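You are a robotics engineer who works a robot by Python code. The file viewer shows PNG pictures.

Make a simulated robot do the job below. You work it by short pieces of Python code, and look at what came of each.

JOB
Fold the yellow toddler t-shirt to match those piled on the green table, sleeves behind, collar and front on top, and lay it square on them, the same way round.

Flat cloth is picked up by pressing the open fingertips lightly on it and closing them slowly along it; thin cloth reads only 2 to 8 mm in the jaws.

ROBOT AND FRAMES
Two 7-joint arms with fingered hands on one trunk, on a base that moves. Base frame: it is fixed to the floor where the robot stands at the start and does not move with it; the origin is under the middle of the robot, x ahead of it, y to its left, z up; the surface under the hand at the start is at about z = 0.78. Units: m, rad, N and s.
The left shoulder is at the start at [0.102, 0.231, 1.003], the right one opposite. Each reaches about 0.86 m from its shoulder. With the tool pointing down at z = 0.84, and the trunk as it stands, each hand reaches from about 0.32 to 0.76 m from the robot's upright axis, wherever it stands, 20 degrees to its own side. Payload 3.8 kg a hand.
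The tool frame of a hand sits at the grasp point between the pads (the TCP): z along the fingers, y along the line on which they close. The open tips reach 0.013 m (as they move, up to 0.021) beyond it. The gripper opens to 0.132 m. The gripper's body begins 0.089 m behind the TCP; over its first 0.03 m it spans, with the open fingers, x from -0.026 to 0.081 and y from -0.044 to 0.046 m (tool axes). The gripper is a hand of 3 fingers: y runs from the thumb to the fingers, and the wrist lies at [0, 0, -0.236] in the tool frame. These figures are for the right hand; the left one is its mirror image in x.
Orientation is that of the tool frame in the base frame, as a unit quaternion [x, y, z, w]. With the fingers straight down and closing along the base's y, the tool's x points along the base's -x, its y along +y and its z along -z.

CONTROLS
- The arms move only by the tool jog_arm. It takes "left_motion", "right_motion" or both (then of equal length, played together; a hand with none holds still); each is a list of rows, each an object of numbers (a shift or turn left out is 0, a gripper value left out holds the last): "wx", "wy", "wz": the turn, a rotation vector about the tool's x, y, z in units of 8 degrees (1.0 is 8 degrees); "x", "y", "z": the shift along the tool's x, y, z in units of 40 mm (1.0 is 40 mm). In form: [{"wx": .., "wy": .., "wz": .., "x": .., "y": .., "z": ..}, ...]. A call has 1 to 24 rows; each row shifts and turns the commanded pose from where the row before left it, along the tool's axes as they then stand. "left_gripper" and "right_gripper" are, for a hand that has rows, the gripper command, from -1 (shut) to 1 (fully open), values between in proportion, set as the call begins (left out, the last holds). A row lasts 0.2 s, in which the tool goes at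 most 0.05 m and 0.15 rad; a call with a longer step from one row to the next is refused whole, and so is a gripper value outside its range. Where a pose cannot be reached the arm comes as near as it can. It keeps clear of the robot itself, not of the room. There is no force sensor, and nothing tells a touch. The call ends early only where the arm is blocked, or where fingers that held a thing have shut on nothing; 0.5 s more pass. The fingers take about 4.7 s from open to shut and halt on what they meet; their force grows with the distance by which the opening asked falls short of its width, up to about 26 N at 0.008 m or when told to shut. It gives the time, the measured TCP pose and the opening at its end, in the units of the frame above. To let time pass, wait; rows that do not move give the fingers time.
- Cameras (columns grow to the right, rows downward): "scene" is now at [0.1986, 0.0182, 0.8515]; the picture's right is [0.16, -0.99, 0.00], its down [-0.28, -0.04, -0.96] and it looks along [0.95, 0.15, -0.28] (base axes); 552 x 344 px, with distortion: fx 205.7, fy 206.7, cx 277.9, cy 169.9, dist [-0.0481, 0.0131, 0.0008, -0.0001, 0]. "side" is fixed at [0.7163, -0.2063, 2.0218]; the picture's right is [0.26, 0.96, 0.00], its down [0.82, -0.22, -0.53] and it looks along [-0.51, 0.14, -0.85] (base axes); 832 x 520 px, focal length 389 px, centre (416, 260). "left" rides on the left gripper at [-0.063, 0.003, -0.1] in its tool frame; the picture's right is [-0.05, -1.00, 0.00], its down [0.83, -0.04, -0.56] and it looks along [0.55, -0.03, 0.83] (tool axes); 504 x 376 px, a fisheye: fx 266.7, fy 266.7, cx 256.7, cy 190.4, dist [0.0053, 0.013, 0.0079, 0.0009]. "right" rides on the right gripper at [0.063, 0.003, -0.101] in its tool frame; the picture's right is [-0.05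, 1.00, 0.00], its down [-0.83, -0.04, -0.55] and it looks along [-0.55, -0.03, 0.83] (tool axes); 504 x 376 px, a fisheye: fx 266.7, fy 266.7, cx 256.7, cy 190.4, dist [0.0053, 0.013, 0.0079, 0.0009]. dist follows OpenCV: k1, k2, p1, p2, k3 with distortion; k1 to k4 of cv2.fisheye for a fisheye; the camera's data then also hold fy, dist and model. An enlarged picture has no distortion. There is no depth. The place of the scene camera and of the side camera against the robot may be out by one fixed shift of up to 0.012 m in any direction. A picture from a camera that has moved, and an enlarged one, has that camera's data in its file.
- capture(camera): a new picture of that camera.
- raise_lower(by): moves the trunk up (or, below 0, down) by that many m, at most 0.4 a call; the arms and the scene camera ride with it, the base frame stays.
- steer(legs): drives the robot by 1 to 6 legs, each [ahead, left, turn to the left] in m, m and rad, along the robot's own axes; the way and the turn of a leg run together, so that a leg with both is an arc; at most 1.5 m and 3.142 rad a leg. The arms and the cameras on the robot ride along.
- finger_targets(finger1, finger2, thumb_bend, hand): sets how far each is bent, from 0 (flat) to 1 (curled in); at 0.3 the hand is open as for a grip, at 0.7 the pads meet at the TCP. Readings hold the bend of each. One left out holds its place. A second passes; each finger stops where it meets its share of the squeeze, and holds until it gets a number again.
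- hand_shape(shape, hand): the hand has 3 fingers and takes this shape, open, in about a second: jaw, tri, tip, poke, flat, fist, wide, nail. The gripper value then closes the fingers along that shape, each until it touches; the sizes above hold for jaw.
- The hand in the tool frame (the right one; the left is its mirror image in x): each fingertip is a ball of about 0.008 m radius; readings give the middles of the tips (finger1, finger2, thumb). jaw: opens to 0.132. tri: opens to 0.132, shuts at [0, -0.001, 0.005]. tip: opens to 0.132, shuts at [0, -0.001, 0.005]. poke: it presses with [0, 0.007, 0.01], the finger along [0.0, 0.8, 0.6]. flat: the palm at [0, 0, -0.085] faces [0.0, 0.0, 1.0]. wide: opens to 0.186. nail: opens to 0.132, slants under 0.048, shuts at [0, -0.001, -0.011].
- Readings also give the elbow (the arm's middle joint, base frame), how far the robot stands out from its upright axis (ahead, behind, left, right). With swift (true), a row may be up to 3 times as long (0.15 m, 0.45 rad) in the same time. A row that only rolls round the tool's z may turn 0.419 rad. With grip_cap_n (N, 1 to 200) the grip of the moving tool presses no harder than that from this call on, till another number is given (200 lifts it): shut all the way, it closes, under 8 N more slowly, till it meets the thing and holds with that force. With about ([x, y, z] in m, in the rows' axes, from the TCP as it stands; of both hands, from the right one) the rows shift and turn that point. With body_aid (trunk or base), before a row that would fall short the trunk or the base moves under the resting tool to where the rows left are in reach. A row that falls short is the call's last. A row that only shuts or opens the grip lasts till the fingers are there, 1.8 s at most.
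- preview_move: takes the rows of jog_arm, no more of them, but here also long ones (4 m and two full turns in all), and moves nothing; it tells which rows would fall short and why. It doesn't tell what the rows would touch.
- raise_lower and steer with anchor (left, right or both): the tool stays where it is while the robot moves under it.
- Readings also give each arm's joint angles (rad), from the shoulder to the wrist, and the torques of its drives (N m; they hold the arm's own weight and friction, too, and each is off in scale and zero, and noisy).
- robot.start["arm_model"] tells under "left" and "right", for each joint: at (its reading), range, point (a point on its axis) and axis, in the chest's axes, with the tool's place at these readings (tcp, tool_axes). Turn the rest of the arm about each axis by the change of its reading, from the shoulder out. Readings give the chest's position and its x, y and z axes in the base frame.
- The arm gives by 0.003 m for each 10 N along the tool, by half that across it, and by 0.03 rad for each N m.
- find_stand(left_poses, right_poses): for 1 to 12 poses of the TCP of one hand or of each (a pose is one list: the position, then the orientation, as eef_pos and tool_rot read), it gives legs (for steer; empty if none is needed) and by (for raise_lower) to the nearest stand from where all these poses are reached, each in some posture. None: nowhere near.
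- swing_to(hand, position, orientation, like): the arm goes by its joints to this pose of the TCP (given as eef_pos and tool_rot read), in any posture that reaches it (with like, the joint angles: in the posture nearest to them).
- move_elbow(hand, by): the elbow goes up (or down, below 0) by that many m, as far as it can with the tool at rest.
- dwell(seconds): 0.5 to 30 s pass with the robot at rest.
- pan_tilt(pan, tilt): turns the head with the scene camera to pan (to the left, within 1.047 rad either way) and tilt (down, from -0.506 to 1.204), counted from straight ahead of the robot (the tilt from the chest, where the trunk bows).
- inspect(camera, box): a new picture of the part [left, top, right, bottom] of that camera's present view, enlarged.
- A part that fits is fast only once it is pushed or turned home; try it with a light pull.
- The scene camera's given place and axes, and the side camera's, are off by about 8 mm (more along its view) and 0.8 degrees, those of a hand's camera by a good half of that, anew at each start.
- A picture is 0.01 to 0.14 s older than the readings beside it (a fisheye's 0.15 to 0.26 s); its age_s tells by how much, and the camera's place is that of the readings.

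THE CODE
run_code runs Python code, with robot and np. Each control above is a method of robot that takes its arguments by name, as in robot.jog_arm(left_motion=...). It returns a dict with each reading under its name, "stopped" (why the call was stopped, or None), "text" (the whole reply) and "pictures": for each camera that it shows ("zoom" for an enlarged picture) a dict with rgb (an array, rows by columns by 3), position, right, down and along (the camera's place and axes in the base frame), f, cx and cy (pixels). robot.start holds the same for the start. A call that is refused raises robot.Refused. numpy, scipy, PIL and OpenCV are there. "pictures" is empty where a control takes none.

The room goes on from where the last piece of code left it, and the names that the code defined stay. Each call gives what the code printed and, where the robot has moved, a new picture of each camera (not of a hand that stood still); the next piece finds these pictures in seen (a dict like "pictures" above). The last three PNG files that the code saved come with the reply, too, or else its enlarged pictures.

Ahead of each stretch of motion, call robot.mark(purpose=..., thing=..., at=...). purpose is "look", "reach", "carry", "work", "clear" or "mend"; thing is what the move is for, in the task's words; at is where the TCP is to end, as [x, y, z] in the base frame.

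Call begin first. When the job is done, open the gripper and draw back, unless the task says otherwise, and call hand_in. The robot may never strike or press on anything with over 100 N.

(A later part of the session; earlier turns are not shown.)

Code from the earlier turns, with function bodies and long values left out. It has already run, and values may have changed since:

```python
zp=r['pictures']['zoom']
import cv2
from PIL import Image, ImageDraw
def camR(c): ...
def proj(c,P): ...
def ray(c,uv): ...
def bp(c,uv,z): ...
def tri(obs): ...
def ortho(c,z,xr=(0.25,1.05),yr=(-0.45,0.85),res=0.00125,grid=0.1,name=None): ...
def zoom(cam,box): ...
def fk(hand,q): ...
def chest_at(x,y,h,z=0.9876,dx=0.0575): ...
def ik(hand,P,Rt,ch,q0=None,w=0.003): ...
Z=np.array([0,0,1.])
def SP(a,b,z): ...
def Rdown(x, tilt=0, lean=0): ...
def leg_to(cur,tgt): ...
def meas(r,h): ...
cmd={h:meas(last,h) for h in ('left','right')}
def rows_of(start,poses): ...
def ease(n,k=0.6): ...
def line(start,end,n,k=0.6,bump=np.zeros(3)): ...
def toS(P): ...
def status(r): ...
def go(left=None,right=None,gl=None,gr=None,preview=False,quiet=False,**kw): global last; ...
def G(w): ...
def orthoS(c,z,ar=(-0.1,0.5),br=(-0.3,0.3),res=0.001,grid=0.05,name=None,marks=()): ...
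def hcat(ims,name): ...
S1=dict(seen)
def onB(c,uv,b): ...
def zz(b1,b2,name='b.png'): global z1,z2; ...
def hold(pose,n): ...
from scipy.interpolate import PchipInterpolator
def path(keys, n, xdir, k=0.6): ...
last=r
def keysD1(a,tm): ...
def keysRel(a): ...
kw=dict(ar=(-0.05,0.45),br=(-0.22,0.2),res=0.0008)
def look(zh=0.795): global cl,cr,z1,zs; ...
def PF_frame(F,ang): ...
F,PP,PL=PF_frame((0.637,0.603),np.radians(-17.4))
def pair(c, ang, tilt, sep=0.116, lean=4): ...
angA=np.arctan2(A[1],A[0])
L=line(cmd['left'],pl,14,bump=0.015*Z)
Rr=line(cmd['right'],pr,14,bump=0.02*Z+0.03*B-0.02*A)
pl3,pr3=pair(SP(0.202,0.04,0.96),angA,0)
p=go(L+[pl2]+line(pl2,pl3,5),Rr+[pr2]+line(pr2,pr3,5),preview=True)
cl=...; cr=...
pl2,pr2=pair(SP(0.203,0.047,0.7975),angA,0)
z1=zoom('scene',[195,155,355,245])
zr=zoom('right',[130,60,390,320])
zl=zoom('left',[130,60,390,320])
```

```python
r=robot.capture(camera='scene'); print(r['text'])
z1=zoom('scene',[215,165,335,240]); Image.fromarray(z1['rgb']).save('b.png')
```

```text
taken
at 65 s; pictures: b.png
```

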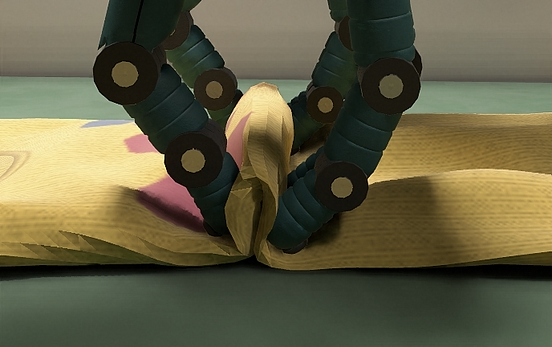

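```python
robot.mark(purpose='carry',thing='yellow t-shirt, halved, onto the pile',at=(F+0.04*PP+0.058*PL+0.845*Z).tolist())
pl3,pr3=pair(SP(0.203,0.04,0.975),angA,0)
L=line(cmd['left'],pl3,14,k=0.7); Rr=line(cmd['right'],pr3,14,k=0.7)
p=go(L,Rr,preview=True)
if 'every row is in reach' in p['text']:
    r=go(L,Rr)
    z1=zoom('scene',[150,50,400,230]); Image.fromarray(z1['rgb']).save('b.png')
    zr=zoom('right',[130,40,390,320]); zl=zoom('left',[130,40,390,320]); Image.fromarray(np.hstack([zl['rgb'],zr['rgb']])).save('c.png')
```

```text
every row is in reach
left fingertips at the last pose, as now bent (base frame): [[0.656, 0.029, 0.969], [0.678, 0.019, 0.972], [0.672, 0.044, 0.971]]
right fingertips at the last pose, as now bent (base frame): [[0.79, -0.01, 0.969], [0.766, -0.004, 0.971], [0.783, 0.012, 0.971]]
t 69.2 stopped None
left abz [ 0.2031 -0.0177  0.9759] err mm [0.4 0.  0.9] rot err [-0.27 -0.13 -0.34] w 0.0012 bend [0.71, 0.69, 0.69]
   tips [[-0.0123, 0.0063, 0.0056], [0.0121, 0.0099, 0.0048], [0.0002, -0.0128, 0.0051]] tipz [0.9694 0.972  0.9708] 
   q [2.826, 0.866, -1.728, 1.614, -0.962, 1.499, 2.8] tau [14.0, 2.75, 3.34, -3.58, 0.03, 0.09, -0.13]
right abz [0.2022 0.0986 0.9749] err mm [ 0.3 -0.9 -0.1] rot err [-0.07  0.05  0.14] w 0.0041 bend [0.7, 0.7, 0.68]
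   tips [[0.012, 0.0086, 0.0051], [-0.0116, 0.0077, 0.0049], [-0.0006, -0.0123, 0.0035]] tipz [0.969  0.9708 0.9714] 
   q [2.567, 0.422, -1.48, 0.609, -1.178, 1.883, -0.791] tau [17.1, 6.54, 4.47, -1.4, 0.06, 0.0, 0.18]
at 71 s; pictures: scene, right, left, side, b.png, c.png
```

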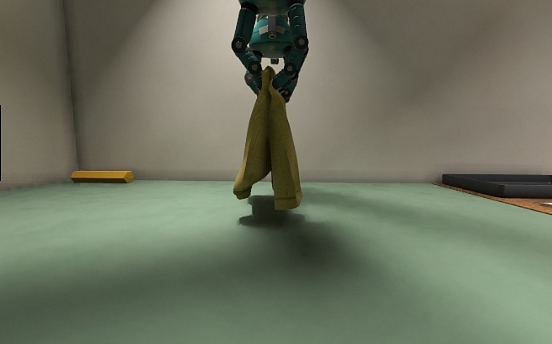

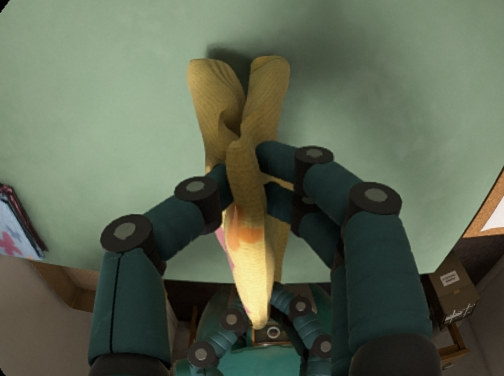

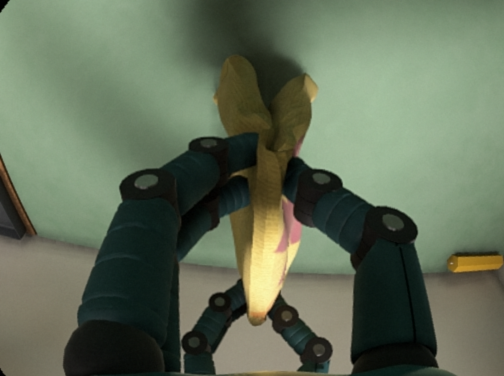

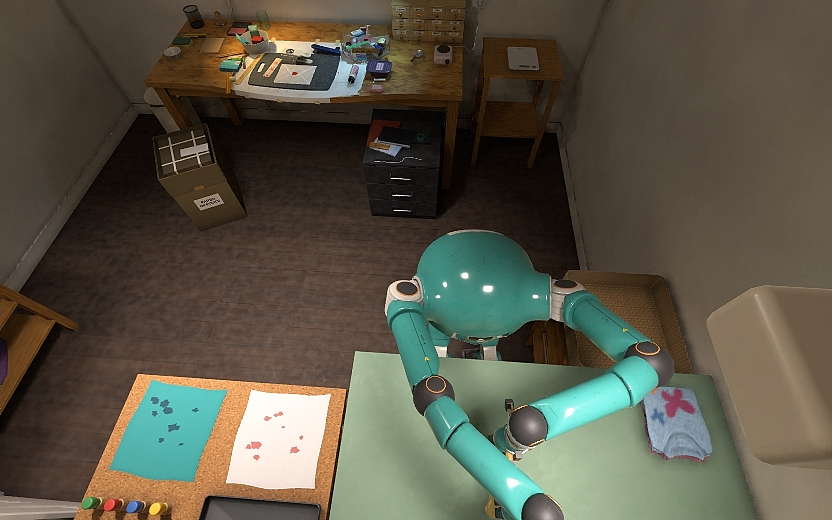

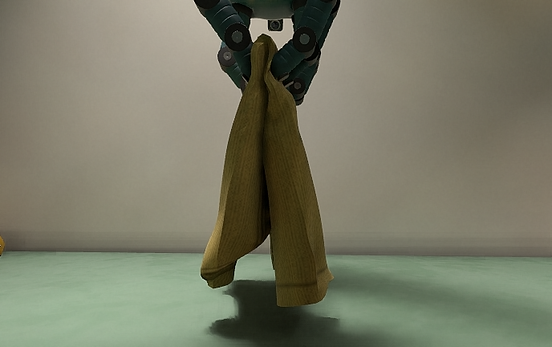

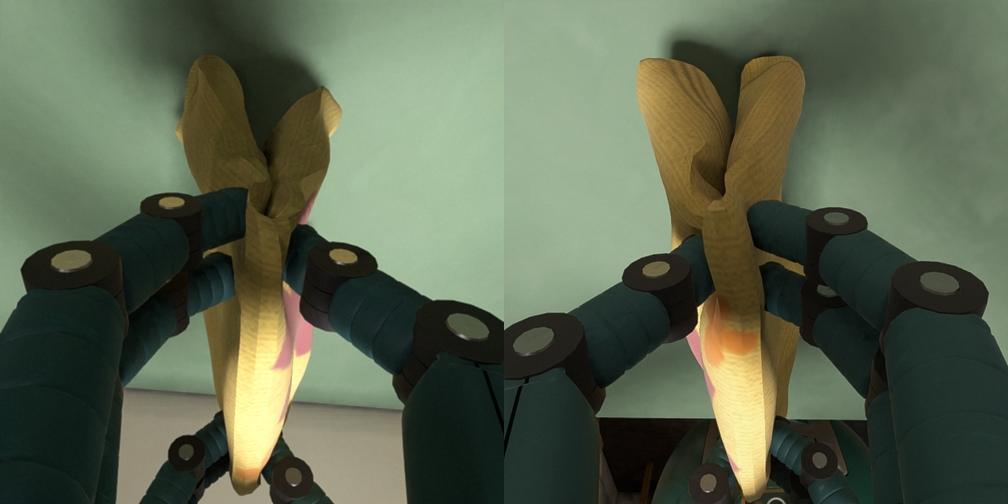

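```python
print('hem bottom',onB(z1,(300,306),-0.035),'hem outer',onB(z1,(332,275),0.03),'collar',onB(z1,(215,287),-0.015),'apex',onB(z1,(263,35),-0.03))
def pairpath(keys,n,k=0.6,**kw_):
    # keys: (x,y,z,ang,tilt)
    K=np.array(keys,float); d=np.r_[0,np.cumsum(np.sqrt((np.diff(K[:,:3],axis=0)**2).sum(1)+(np.diff(K[:,3])*0.15)**2+(np.diff(K[:,4])*0.001)**2))]
    f=PchipInterpolator(d/d[-1],K); ps=[pair(v[:3],v[3],v[4],**kw_) for v in f(np.minimum(ease(n,k),1))]
    return [p[0] for p in ps],[p[1] for p in ps]
c0=SP(0.203,0.04,0.975); c1=SP(0.205,0.06,1.012)
L,Rr=pairpath([(*c0,angA,0),(*c1,angA-np.pi/2,30)],17)
p=go(L,Rr,preview=True)
if 'every row is in reach' in p['text']:
    r=go(L,Rr)
    z1=zoom('scene',[150,20,400,220]); Image.fromarray(z1['rgb']).save('b.png')
    zs=zoom('side',[420,420,570,520]); Image.fromarray(zs['rgb']).save('a.png')
```

```text
hem bottom [ 0.1728 -0.035   0.7935] hem outer [0.1419 0.03   0.802 ] collar [ 0.2363 -0.015   0.8023] apex [ 0.1983 -0.03    0.9793]
every row is in reach
left fingertips at the last pose, as now bent (base frame): [[0.761, 0.08, 1.004], [0.75, 0.058, 1.004], [0.773, 0.064, 1.015]]
right fingertips at the last pose, as now bent (base frame): [[0.721, -0.053, 1.003], [0.728, -0.03, 1.005], [0.741, -0.046, 1.015]]
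t 74.9 stopped None
left abz [0.2627 0.0604 1.0124] err mm [ 0.3 -0.4  0.4] rot err [-0.16  0.29 -0.07] w 0.0009 bend [0.71, 0.7, 0.69]
   tips [[-0.0125, 0.0047, 0.0049], [0.0115, 0.0093, 0.0052], [0.0002, -0.012, 0.0053]] tipz [1.005  1.004  1.0138] 
   q [2.637, 1.11, -1.438, 1.822, -1.494, 1.487, 1.281] tau [13.22, 1.44, 3.97, -2.94, -0.44, -0.09, -0.13]
right abz [0.146  0.0607 1.0114] err mm [ 0.5 -1.1 -0.6] rot err [ 0.01  0.08 -0.03] w 0.0039 bend [0.7, 0.7, 0.68]
   tips [[0.0123, 0.0087, 0.0039], [-0.0116, 0.0077, 0.0049], [-0.0006, -0.0123, 0.0035]] tipz [1.0029 1.004  1.0145] 
   q [2.667, 0.998, -1.466, 1.761, -1.494, 1.475, 1.332] tau [13.18, 3.22, 6.84, -2.49, -0.47, -0.09, 0.23]
at 76 s; pictures: scene, right, left, side, b.png, a.png
```

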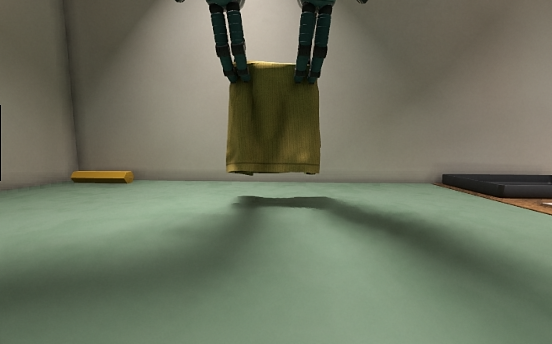

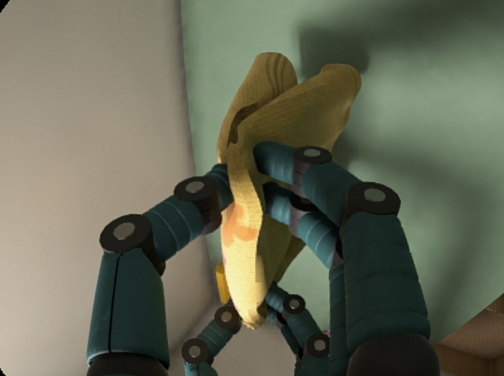

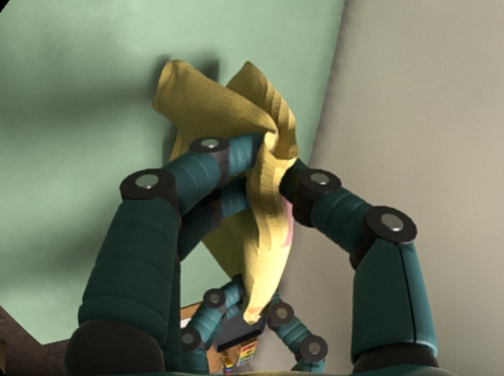

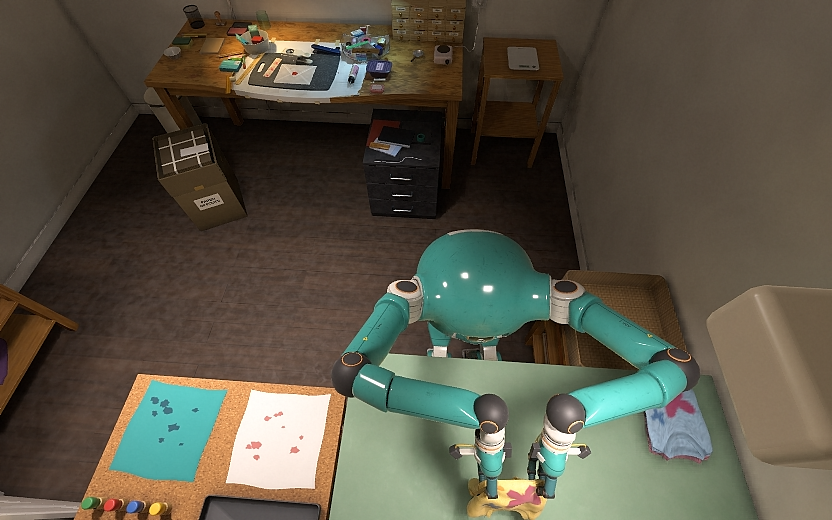

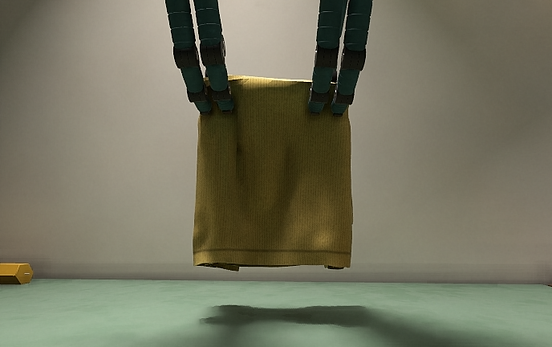

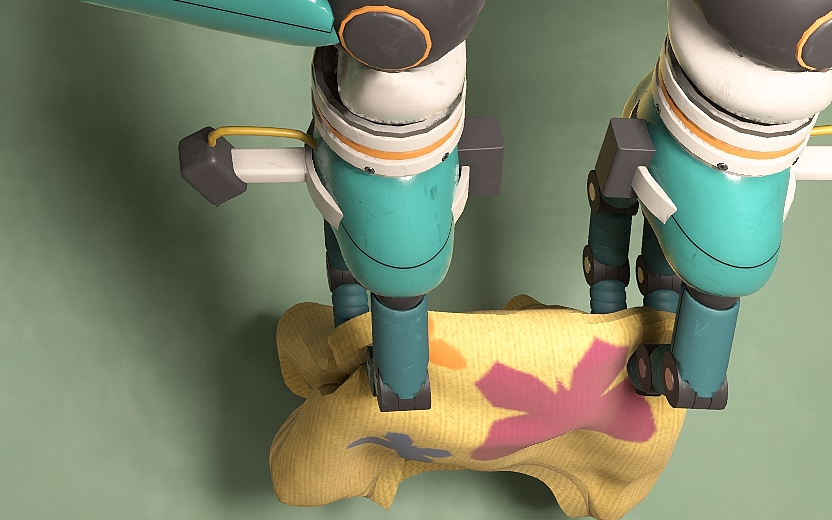

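```python
cur=last['robot x, y, heading']; lg=leg_to(cur,[0.208,0.198,0.50]); print(cur,lg)
old=dict(cmd)
r=robot.steer(legs=[lg]); last=r; print(r['text'])
cmd={h:meas(r,h) for h in ('left','right')}
print(np.linalg.norm(cmd['left'][0]-cmd['right'][0]))
```

```text
[0.1947, 0.1446, -0.271] [0.019800659684455404, 0.05282962944733288, 0.771]
t: 78.4
left_eef_pos: [0.6655, 0.5376, 1.0127]
left_tool_rot: [0.827, -0.499, 0.161, -0.204]
left_gripper_width: 0.0009
left_shape: jaw
left_bend: [0.71, 0.7, 0.69]
left_fingertips: [[-0.0125, 0.0047, 0.0049], [0.0115, 0.0093, 0.0052], [0.0002, -0.012, 0.0053]]
left_joint angles: [2.639, 1.11, -1.438, 1.822, -1.494, 1.489, 1.283]
left_joint torques: [13.45, 1.29, 3.91, -3.0, -0.43, -0.09, -0.12]
left_elbow: [0.3341, 0.6899, 1.163]
right_eef_pos: [0.7218, 0.4357, 1.0118]
right_tool_rot: [0.836, -0.483, 0.103, -0.24]
right_gripper_width: 0.0039
right_shape: jaw
right_bend: [0.7, 0.7, 0.68]
right_fingertips: [[0.0123, 0.0087, 0.0039], [-0.0116, 0.0077, 0.0049], [-0.0006, -0.0123, 0.0035]]
right_joint angles: [2.669, 0.998, -1.466, 1.761, -1.494, 1.475, 1.332]
right_joint torques: [12.41, 4.18, 7.28, -2.49, -0.43, -0.17, 0.11]
right_elbow: [0.685, 0.0741, 1.1721]
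trunk travel left (down, up): [-0.284, 0.197]
robot x, y, heading: [0.2124, 0.1972, 0.506]
stands out: [0.6, 0.29, 0.43, 0.4]
chest position: [0.2608, 0.2256, 0.9873]
chest axes: [[0.7312, 0.4023, -0.5508], [-0.4821, 0.8761, -0.0001], [0.4825, 0.2657, 0.8346]]
head pan, tilt: [0.002, 0.098]
0.11642211989136773
at 79 s; pictures: scene, right, left, side
```

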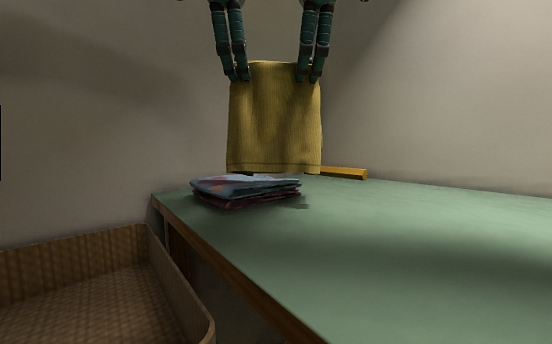

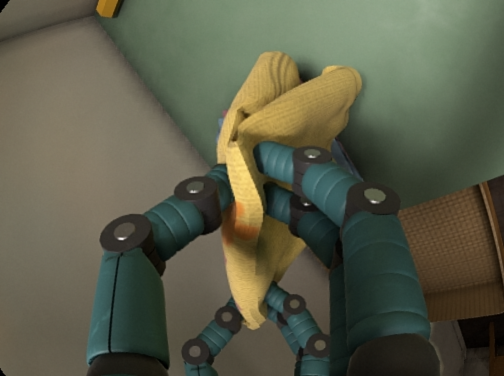

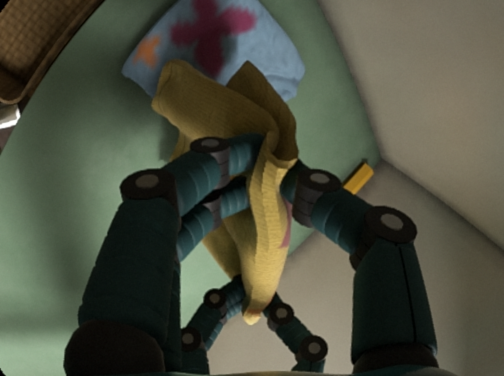

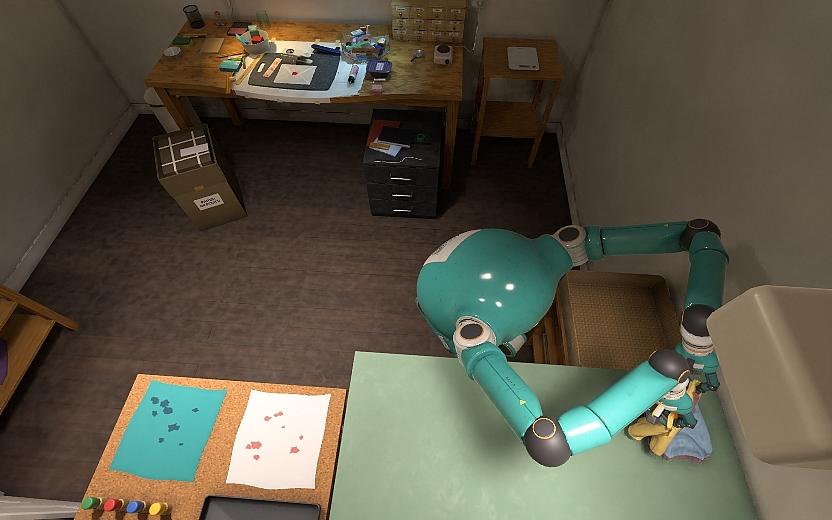

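```python
S8=dict(seen)
def toP(P): return np.array([(P-F)@PP,(P-F)@PL,P[2]])
def orthoP(c,z,pr=(-0.08,0.28),lr=(-0.15,0.15),res=0.0007,grid=0.05,name=None,poly=None):
    ps=np.arange(pr[1],pr[0],-res); ls=np.arange(lr[1],lr[0],-res)
    Pg,Lg=np.meshgrid(ps,ls,indexing='ij'); P=F+Pg[...,None]*PP+Lg[...,None]*PL+z*Z
    uv=proj(c,P).astype(np.float32)
    im=Image.fromarray(cv2.remap(np.ascontiguousarray(c['rgb']),uv[...,0],uv[...,1],cv2.INTER_CUBIC)); d=ImageDraw.Draw(im,'RGBA')
    for b in np.arange(np.ceil(pr[0]/grid)*grid,pr[1],grid):
        v=(pr[1]-b)/res; d.line([(0,v),(im.width,v)],fill=(255,255,255,60)); d.text((2,v),'%.2f'%b,fill=(255,0,0,255))
    for a in np.arange(np.ceil(lr[0]/grid)*grid,lr[1],grid):
        u=(lr[1]-a)/res; d.line([(u,0),(u,im.height)],fill=(255,255,255,60)); d.text((u,2),'%.2f'%a,fill=(255,0,0,255))
    if poly is not None: d.line([((lr[1]-l)/res,(pr[1]-p)/res) for p,l in poly+poly[:1]],fill=(255,0,0,200))
    if name: im.save(name)
    return im
zl=zoom('left',[110,0,320,130])
hcat([orthoP(zp,0.81),orthoP(S1['left'],0.81),orthoP(S8['left'],0.81)],'a.png')
z1=zoom('scene',[180,155,330,225]); Image.fromarray(z1['rgb']).save('b.png'); Image.fromarray(zl['rgb']).save('c.png')
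```

```text
at 79 s; pictures: a.png, b.png, c.png
```

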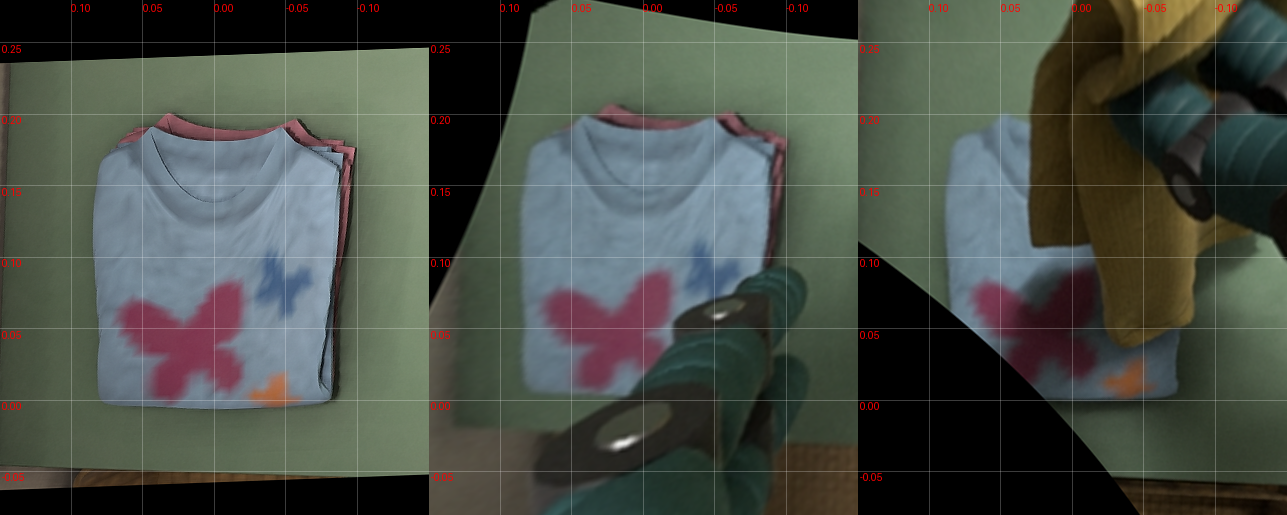

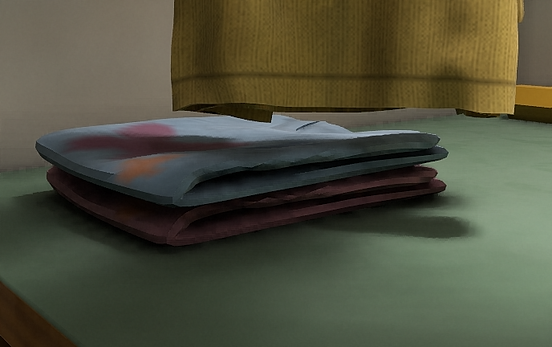

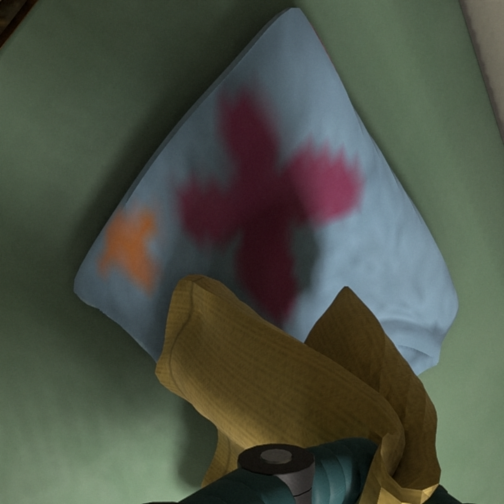

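```python
obs={'orange':[(zp,(286,95)),(zl,(132,248)),(z1,(145,166))],
 'pink':[(zp,(392,152)),(zl,(262,205))],
 'nearR':[(zp,(225,90)),(zl,(76,288)),(z1,(181,200))],
 'nearL':[(zp,(476,92)),(zl,(293,9)),(z1,(37,143))],
 'neckL':[(zp,(527,424)),(z1,(274,114))],
 'shR':[(zp,(284,360)),(z1,(437,136))]}
for k,o in obs.items():
    P,e=tri(o); print(k,toP(P),np.round(e,4))
    if len(o)==3: print('    side+left',toP(tri(o[:2])[0]),'left+scene',toP(tri(o[1:])[0]))
def onL(c,uv,l):
    d=ray(c,uv); t=(l-(c['position']-F)@PL)/(d@PL); return toP(c['position']+t*d)
for nm,uv,l in [('table under near corner',(168,247),-0.082),('blue top near',(205,172),-0.078),('table far',(440,198),-0.095),('blue top far',(430,134),-0.085)]: print(nm,onL(z1,uv,l))
hcat([orthoP(zp,0.822),orthoP(S1['left'],0.822),orthoP(S8['left'],0.822)],'a.png')
```

```text
orange [ 0.0131 -0.0429  0.8093] [0.0073 0.0036 0.007 ]
    side+left [ 0.0101 -0.0421  0.8149] left+scene [ 0.0181 -0.0409  0.8058]
pink [0.0422 0.0155 0.8155] [0.0043 0.0043]
nearR [ 0.0091 -0.0763  0.7988] [0.0077 0.0045 0.0099]
    side+left [ 0.0047 -0.0735  0.8012] left+scene [ 0.0141 -0.0751  0.7949]
nearL [0.0078 0.08   0.8083] [0.0086 0.0038 0.0081]
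    side+left [0.005  0.0722 0.827 ] left+scene [0.0138 0.0847 0.8035]
neckL [0.1837 0.0574 0.8054] [0.0095 0.0095]
shR [ 0.1657 -0.0949  0.8144] [0.0057 0.0057]
table under near corner [ 0.0101 -0.082   0.7775]
blue top near [ 0.0319 -0.078   0.807 ]
table far [ 0.1765 -0.095   0.7746]
blue top far [ 0.1787 -0.085   0.8104]
at 79 s; pictures: a.png
```

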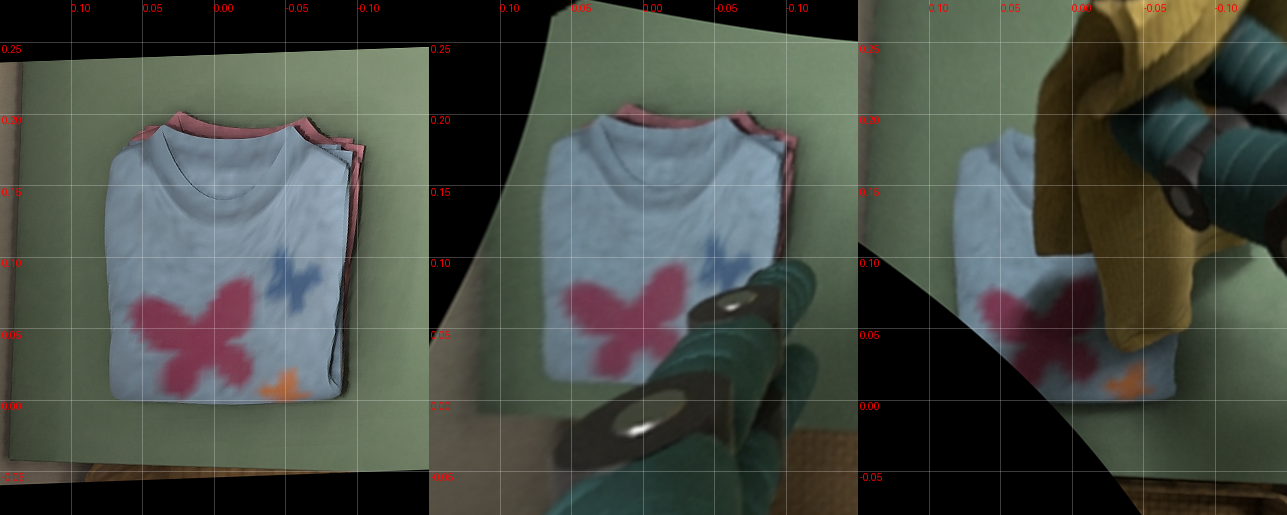

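```python
cen=(cmd['left'][0]+cmd['right'][0])/2; h=last['robot x, y, heading'][2]; fw=np.array([np.cos(h),np.sin(h),0]); lf=np.array([-fw[1],fw[0],0])
def rel(P): return np.array([(P-cen)@fw,(P-cen)@lf,P[2]-cen[2]])
P,e=tri([(S8['left'],(172,62)),(S8['scene'],(227,171))]); print('hem L',rel(P),e)
P,e=tri([(S8['right'],(350,68)),(S8['scene'],(321,172))]); print('hem R',rel(P),e)
ang0=np.arctan2(*(np.cross(cmd['left'][0]-cmd['right'][0],Z))[[1,0]]); print(ang0,h,toP(cen))
angP=np.radians(-18.0)
def PPt(p,l,z): return F+p*PP+l*PL+z*Z
out=[(*cen,ang0,30),(*PPt(0.19,-0.05,1.012),0.02,42),(*PPt(0.245,-0.003,1.005),angP,50)]
Lo,Ro=pairpath(out,15)
lay=[(*PPt(0.245,-0.003,1.005),angP,50),(*PPt(0.225,-0.003,0.983),angP,50),(*PPt(0.175,-0.002,0.965),angP,50),(*PPt(0.115,-0.002,0.92),angP,52),(*PPt(0.07,-0.001,0.87),angP,55),(*PPt(0.04,-0.001,0.848),angP,56)]
Ll,Rl=pairpath(lay,9)
p=go(Lo+Ll,Ro+Rl,preview=True)
```

```text
hem L [ 0.0081  0.0775 -0.1785] [0.003430700389174421, 0.003430700389174347]
hem R [-0.0037 -0.0859 -0.1759] [0.008775947454830813, 0.008775947454830966]
0.5047624499065557 0.506 [ 0.0889 -0.0941  1.0122]
every row is in reach
left fingertips at the last pose, as now bent (base frame): [[0.698, 0.655, 0.84], [0.687, 0.634, 0.838], [0.703, 0.641, 0.855]]
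right fingertips at the last pose, as now bent (base frame): [[0.653, 0.524, 0.838], [0.659, 0.547, 0.839], [0.666, 0.532, 0.856]]
at 79 s; pictures: scene, side
```

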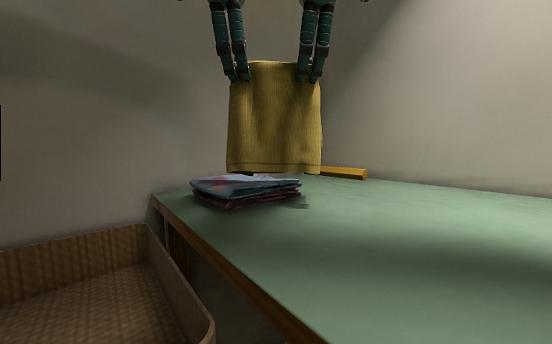

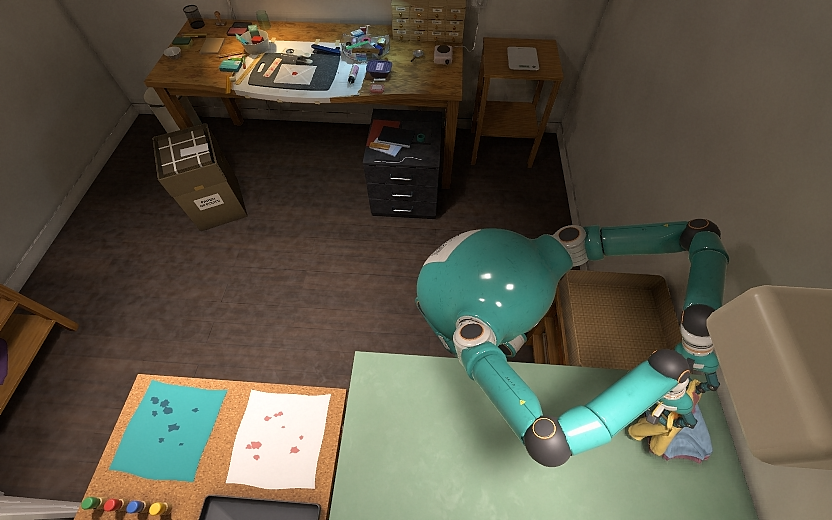

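```python
out=[(*cen,ang0,30),(*PPt(0.165,-0.04,1.012),0.0,42),(*PPt(0.208,-0.002,1.003),angP,50)]
Lo,Ro=pairpath(out,15)
p=go(Lo,Ro,preview=True)
if 'every row is in reach' in p['text']:
    r=go(Lo,Ro)
    robot.dwell(seconds=0.5)
    z1=zoom('scene',[190,70,380,220]); Image.fromarray(z1['rgb']).save('b.png')
    zs=zoom('side',[620,370,750,500]); Image.fromarray(zs['rgb']).save('a.png')
```

```text
every row is in reach
left fingertips at the last pose, as now bent (base frame): [[0.858, 0.605, 0.996], [0.847, 0.583, 0.994], [0.864, 0.59, 1.009]]
right fingertips at the last pose, as now bent (base frame): [[0.813, 0.473, 0.993], [0.819, 0.496, 0.994], [0.827, 0.481, 1.01]]
t 82.3 stopped None
left abz [0.7938 0.0102 1.0029] err mm [ 0.2 -0.1 -0.1] rot err [-0.11 -0.27  0.06] w 0.0012 bend [0.71, 0.7, 0.69]
   tips [[-0.0125, 0.0047, 0.0049], [0.0119, 0.0084, 0.0051], [0.0005, -0.0122, 0.0044]] tipz [0.9956 0.9937 1.0095] 
   q [2.251, 0.923, -1.192, 1.077, -1.285, 1.0, -0.195] tau [17.33, 3.98, 4.14, -0.7, 0.1, -0.83, -0.18]
right abz [0.6773 0.0046 1.0029] err mm [-0.4 -0.5 -0.1] rot err [-0.07  0.1   0.03] w 0.0039 bend [0.7, 0.7, 0.68]
   tips [[0.0117, 0.0073, 0.0039], [-0.0116, 0.0077, 0.0049], [-0.0006, -0.0123, 0.0035]] tipz [0.9943 0.9944 1.0101] 
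   q [2.669, 0.499, -1.728, 1.152, -1.808, 1.749, 1.854] tau [16.26, 7.98, 5.2, -2.49, -0.75, 0.12, 0.2]
at 85 s; pictures: scene, right, left, side, b.png, a.png
```

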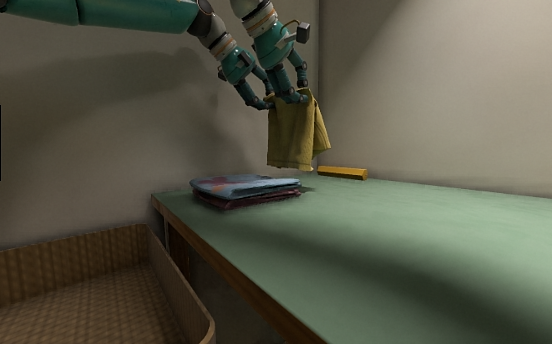

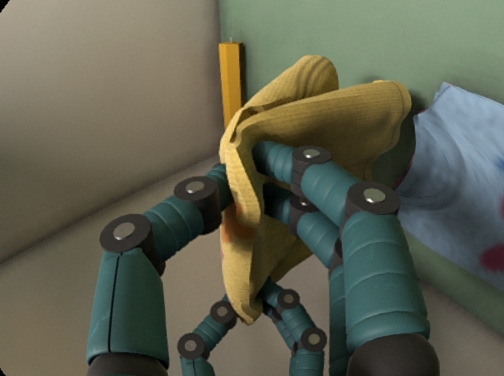

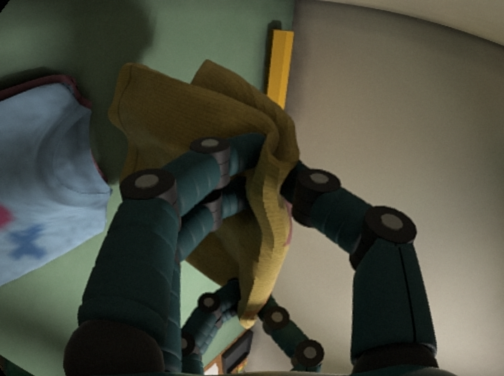

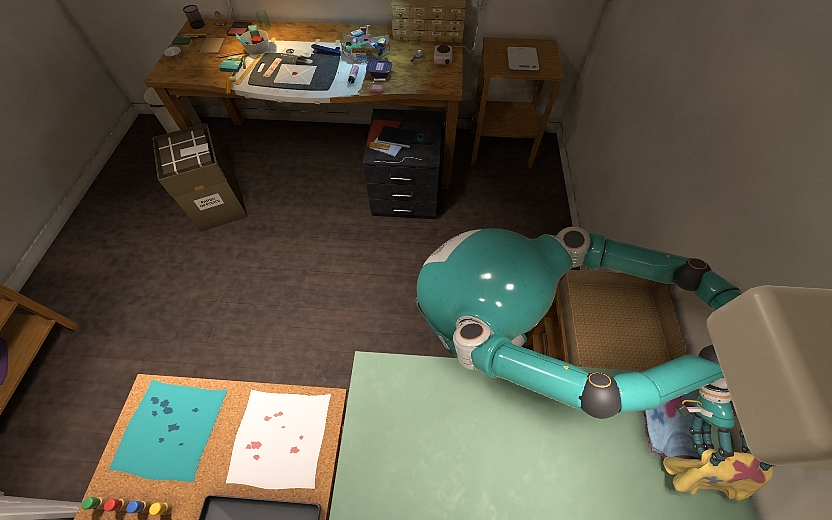

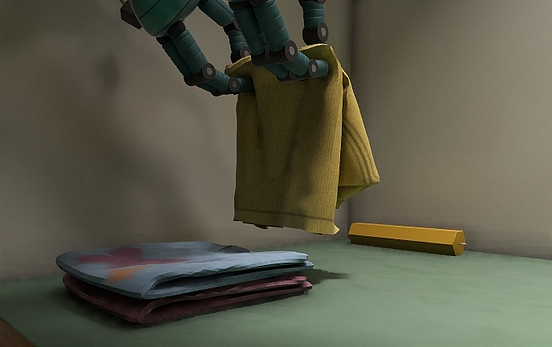

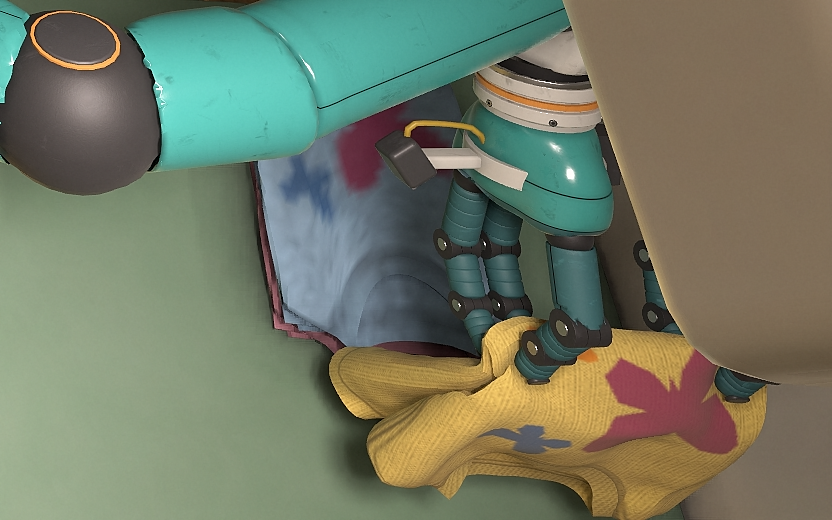

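```python
S9=dict(seen)
P,e=tri([(S9['right'],(407,88)),(z1,(335,234)),(zs,(335,360))]); print('hem R',toP(P),np.round(e,4), toP(tri([(S9['right'],(407,88)),(zs,(335,360))])[0]))
P,e=tri([(S9['left'],(127,65)),(z1,(234,222))]); print('hem L',toP(P),np.round(e,4))
P,e=tri([(S9['right'],(316,56)),(zs,(375,465))]); print('shoulder R',toP(P),np.round(e,4))
hcat([orthoP(S9['left'],0.815),orthoP(S9['right'],0.815),orthoP(zs,0.815)],'a.png')
```

```text
hem R [ 0.2071 -0.0815  0.8321] [0.0076 0.0164 0.0108] [ 0.2009 -0.0794  0.846 ]
hem L [0.2374 0.0831 0.8263] [0.0015 0.0015]
shoulder R [ 0.2632 -0.0975  0.8901] [0.002 0.002]
at 85 s; pictures: a.png
```

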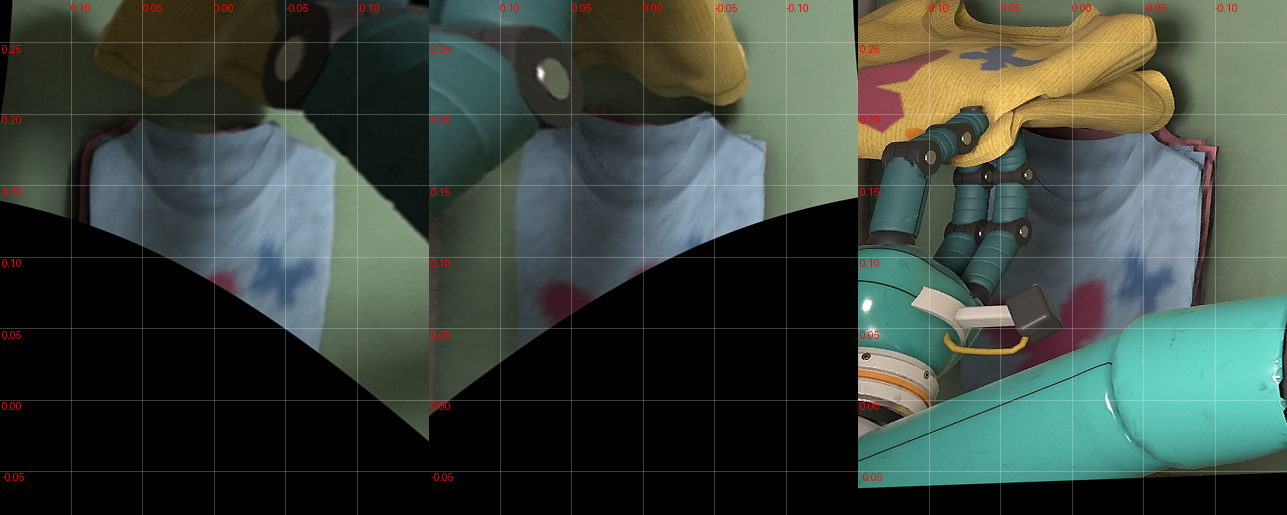

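```python
lay=[(*PPt(0.208,-0.002,1.003),angP,50),(*PPt(0.188,0.0,0.983),angP,50),(*PPt(0.15,0.001,0.963),angP,50),(*PPt(0.105,0.002,0.929),angP,52),(*PPt(0.068,0.002,0.885),angP,54),(*PPt(0.05,0.002,0.858),angP,56),(*PPt(0.038,0.002,0.848),angP,56)]
Ll,Rl=pairpath(lay,20,k=0.5)
def lookP():
    global z1,zs,cl,cr
    z1=zoom('scene',[170,130,330,225]); Image.fromarray(z1['rgb']).save('b.png')
    zs=zoom('side',[620,370,740,480]); Image.fromarray(zs['rgb']).save('c.png')
    cl=robot.capture(camera='left')['pictures']['left']; cr=robot.capture(camera='right')['pictures']['right']
    poly=[(0.003,0.082),(0.175,0.087),(0.195,0.05),(0.195,-0.045),(0.172,-0.084),(0.003,-0.077)]
    hcat([orthoP(cl,0.84,poly=poly),orthoP(cr,0.84,poly=poly),orthoP(zs,0.84,poly=poly)],'a.png')
p=go(Ll,Rl,preview=True)
if 'every row is in reach' in p['text']:
    r=go(Ll,Rl); lookP()
```

```text
every row is in reach
left fingertips at the last pose, as now bent (base frame): [[0.697, 0.659, 0.841], [0.687, 0.637, 0.839], [0.701, 0.645, 0.856]]
right fingertips at the last pose, as now bent (base frame): [[0.651, 0.528, 0.839], [0.658, 0.551, 0.84], [0.665, 0.536, 0.856]]
t 92.8 stopped None
left abz [ 0.8036 -0.1596  0.8486] err mm [ 0.1 -0.1  0.6] rot err [-0.06 -0.02  0.08] w 0.0012 bend [0.71, 0.7, 0.69]
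   tips [[-0.0125, 0.0047, 0.0049], [0.0119, 0.0084, 0.0051], [0.0, -0.0118, 0.0046]] tipz [0.8415 0.8393 0.8558] 
   q [1.77, 1.503, -1.197, 1.847, -1.283, 0.494, -0.22] tau [11.17, 6.11, 4.97, -0.71, 0.01, -0.81, -0.14]
right abz [ 0.6879 -0.1651  0.8493] err mm [-0.1  0.1  1.3] rot err [ 0.06  0.07 -0.13] w 0.0039 bend [0.7, 0.7, 0.68]
   tips [[0.0117, 0.0073, 0.0039], [-0.0116, 0.0075, 0.0051], [-0.0006, -0.0123, 0.0035]] tipz [0.8406 0.8407 0.8576] 
   q [2.59, 0.077, -1.843, 1.223, -1.738, 1.805, 2.354] tau [13.9, 9.58, 4.99, -2.17, -0.49, 0.41, 0.13]
at 94 s; pictures: scene, right, left, side, b.png, c.png, a.png
```

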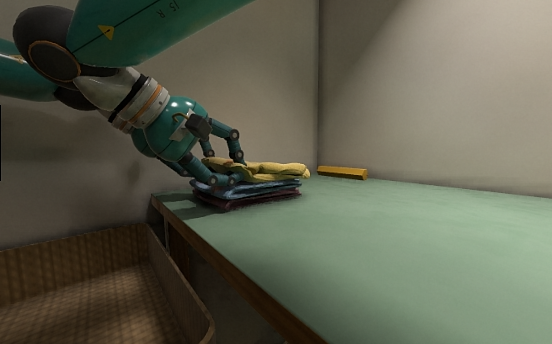

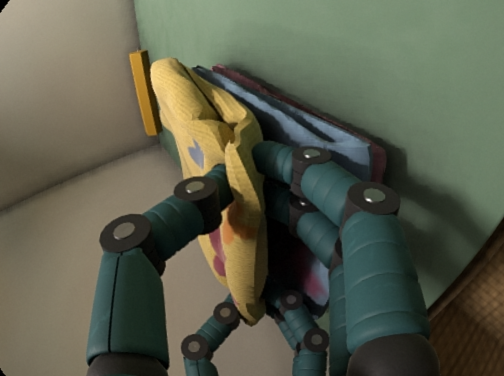

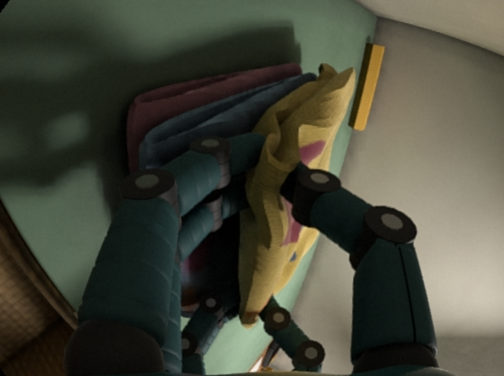

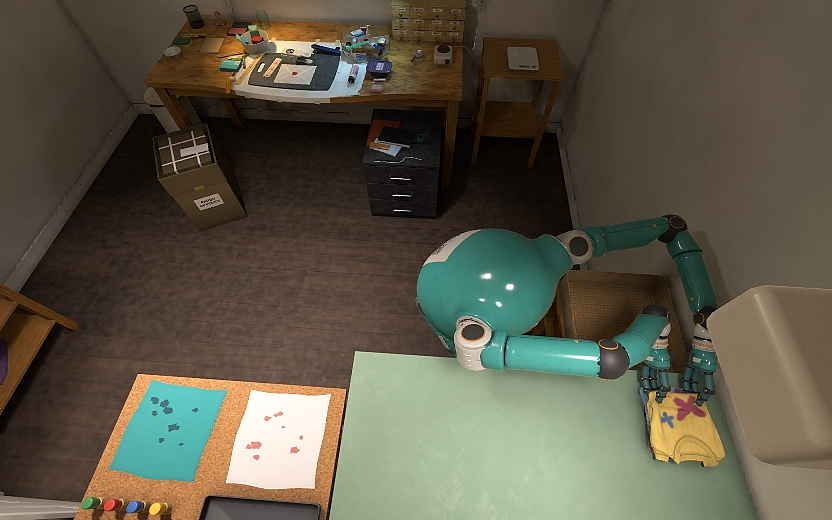

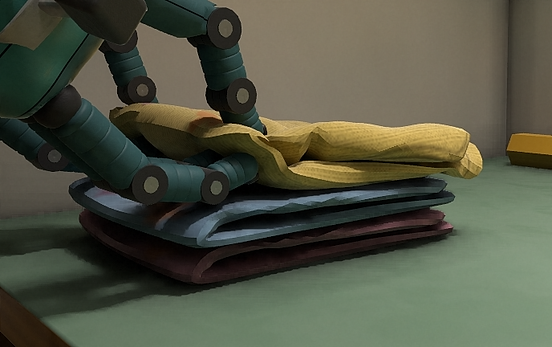

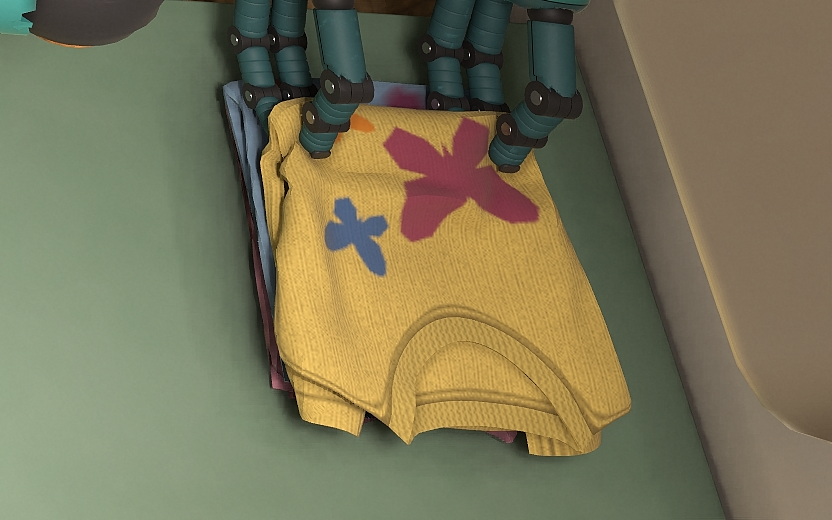

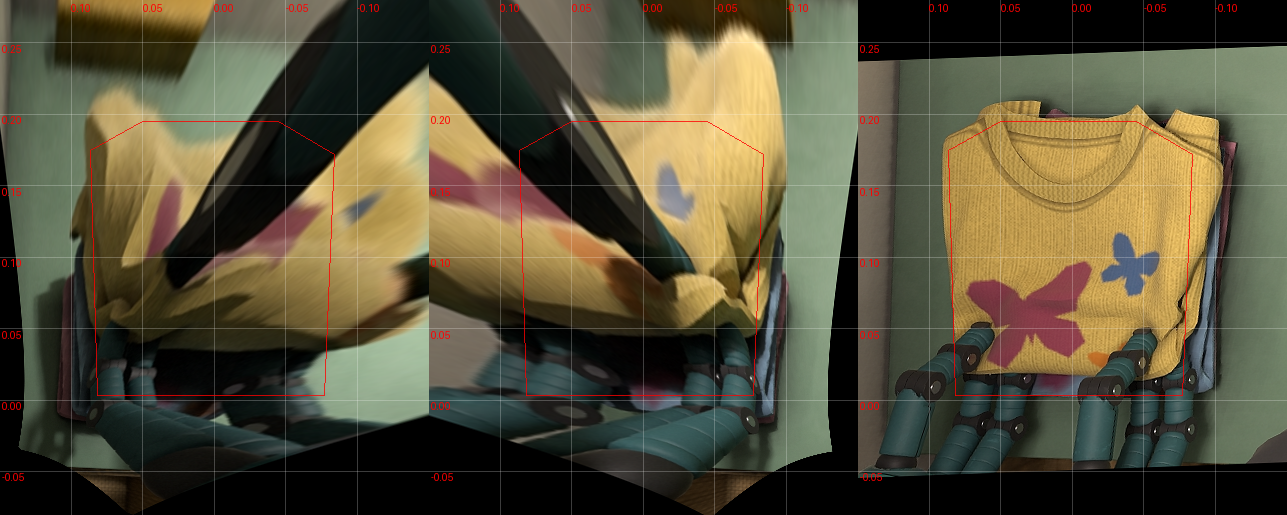

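```python
Ld,Rd=pairpath([(*PPt(0.038,0.002,0.848),angP,56),(*PPt(0.026,0.003,0.845),angP,56)],4,k=0.6)
ts=np.arange(1,13)*0.2
f=PchipInterpolator([0,0.6,1.2,1.8,2.4],[[0.026,0.845,56],[0.024,0.848,56],[0.011,0.854,55],[-0.012,0.861,53],[-0.045,0.874,48]])
ps=[pair(PPt(v[0],0.003,v[1]),angP,v[2]) for v in f(np.minimum(ts,2.4))]
Lr,Rr=[p[0] for p in ps],[p[1] for p in ps]
p=go(Ld+Lr,Rd+Rr,preview=True)
if 'every row is in reach' in p['text']:
    r=go(Ld,Rd); lookP()
```

```text
every row is in reach
left fingertips at the last pose, as now bent (base frame): [[0.618, 0.685, 0.866], [0.607, 0.663, 0.865], [0.624, 0.67, 0.88]]
right fingertips at the last pose, as now bent (base frame): [[0.571, 0.554, 0.866], [0.579, 0.577, 0.867], [0.587, 0.561, 0.881]]
t 94.9 stopped None
left abz [ 0.8053 -0.1713  0.8448] err mm [ 0.5  0.1 -0.2] rot err [-0.12  0.06  0.03] w 0.0012 bend [0.71, 0.7, 0.69]
   tips [[-0.0125, 0.0047, 0.0049], [0.0119, 0.0084, 0.0051], [0.0, -0.0118, 0.0046]] tipz [0.8377 0.8355 0.852 ] 
   q [1.74, 1.534, -1.187, 1.868, -1.255, 0.482, -0.253] tau [10.98, 7.02, 5.33, -0.73, 0.16, -0.69, -0.2]
right abz [ 0.689  -0.1775  0.846 ] err mm [-0.6 -0.   1. ] rot err [ 0.1   0.18 -0.02] w 0.0039 bend [0.71, 0.7, 0.68]
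   tips [[0.0117, 0.0076, 0.0044], [-0.0116, 0.0075, 0.0051], [-0.0006, -0.0123, 0.0035]] tipz [0.8368 0.8374 0.8542] 
   q [2.588, 0.045, -1.836, 1.203, -1.733, 1.815, 2.36] tau [12.69, 8.15, 4.75, -2.55, -0.19, 0.22, 0.15]
at 95 s; pictures: scene, right, left, side, b.png, c.png, a.png
```

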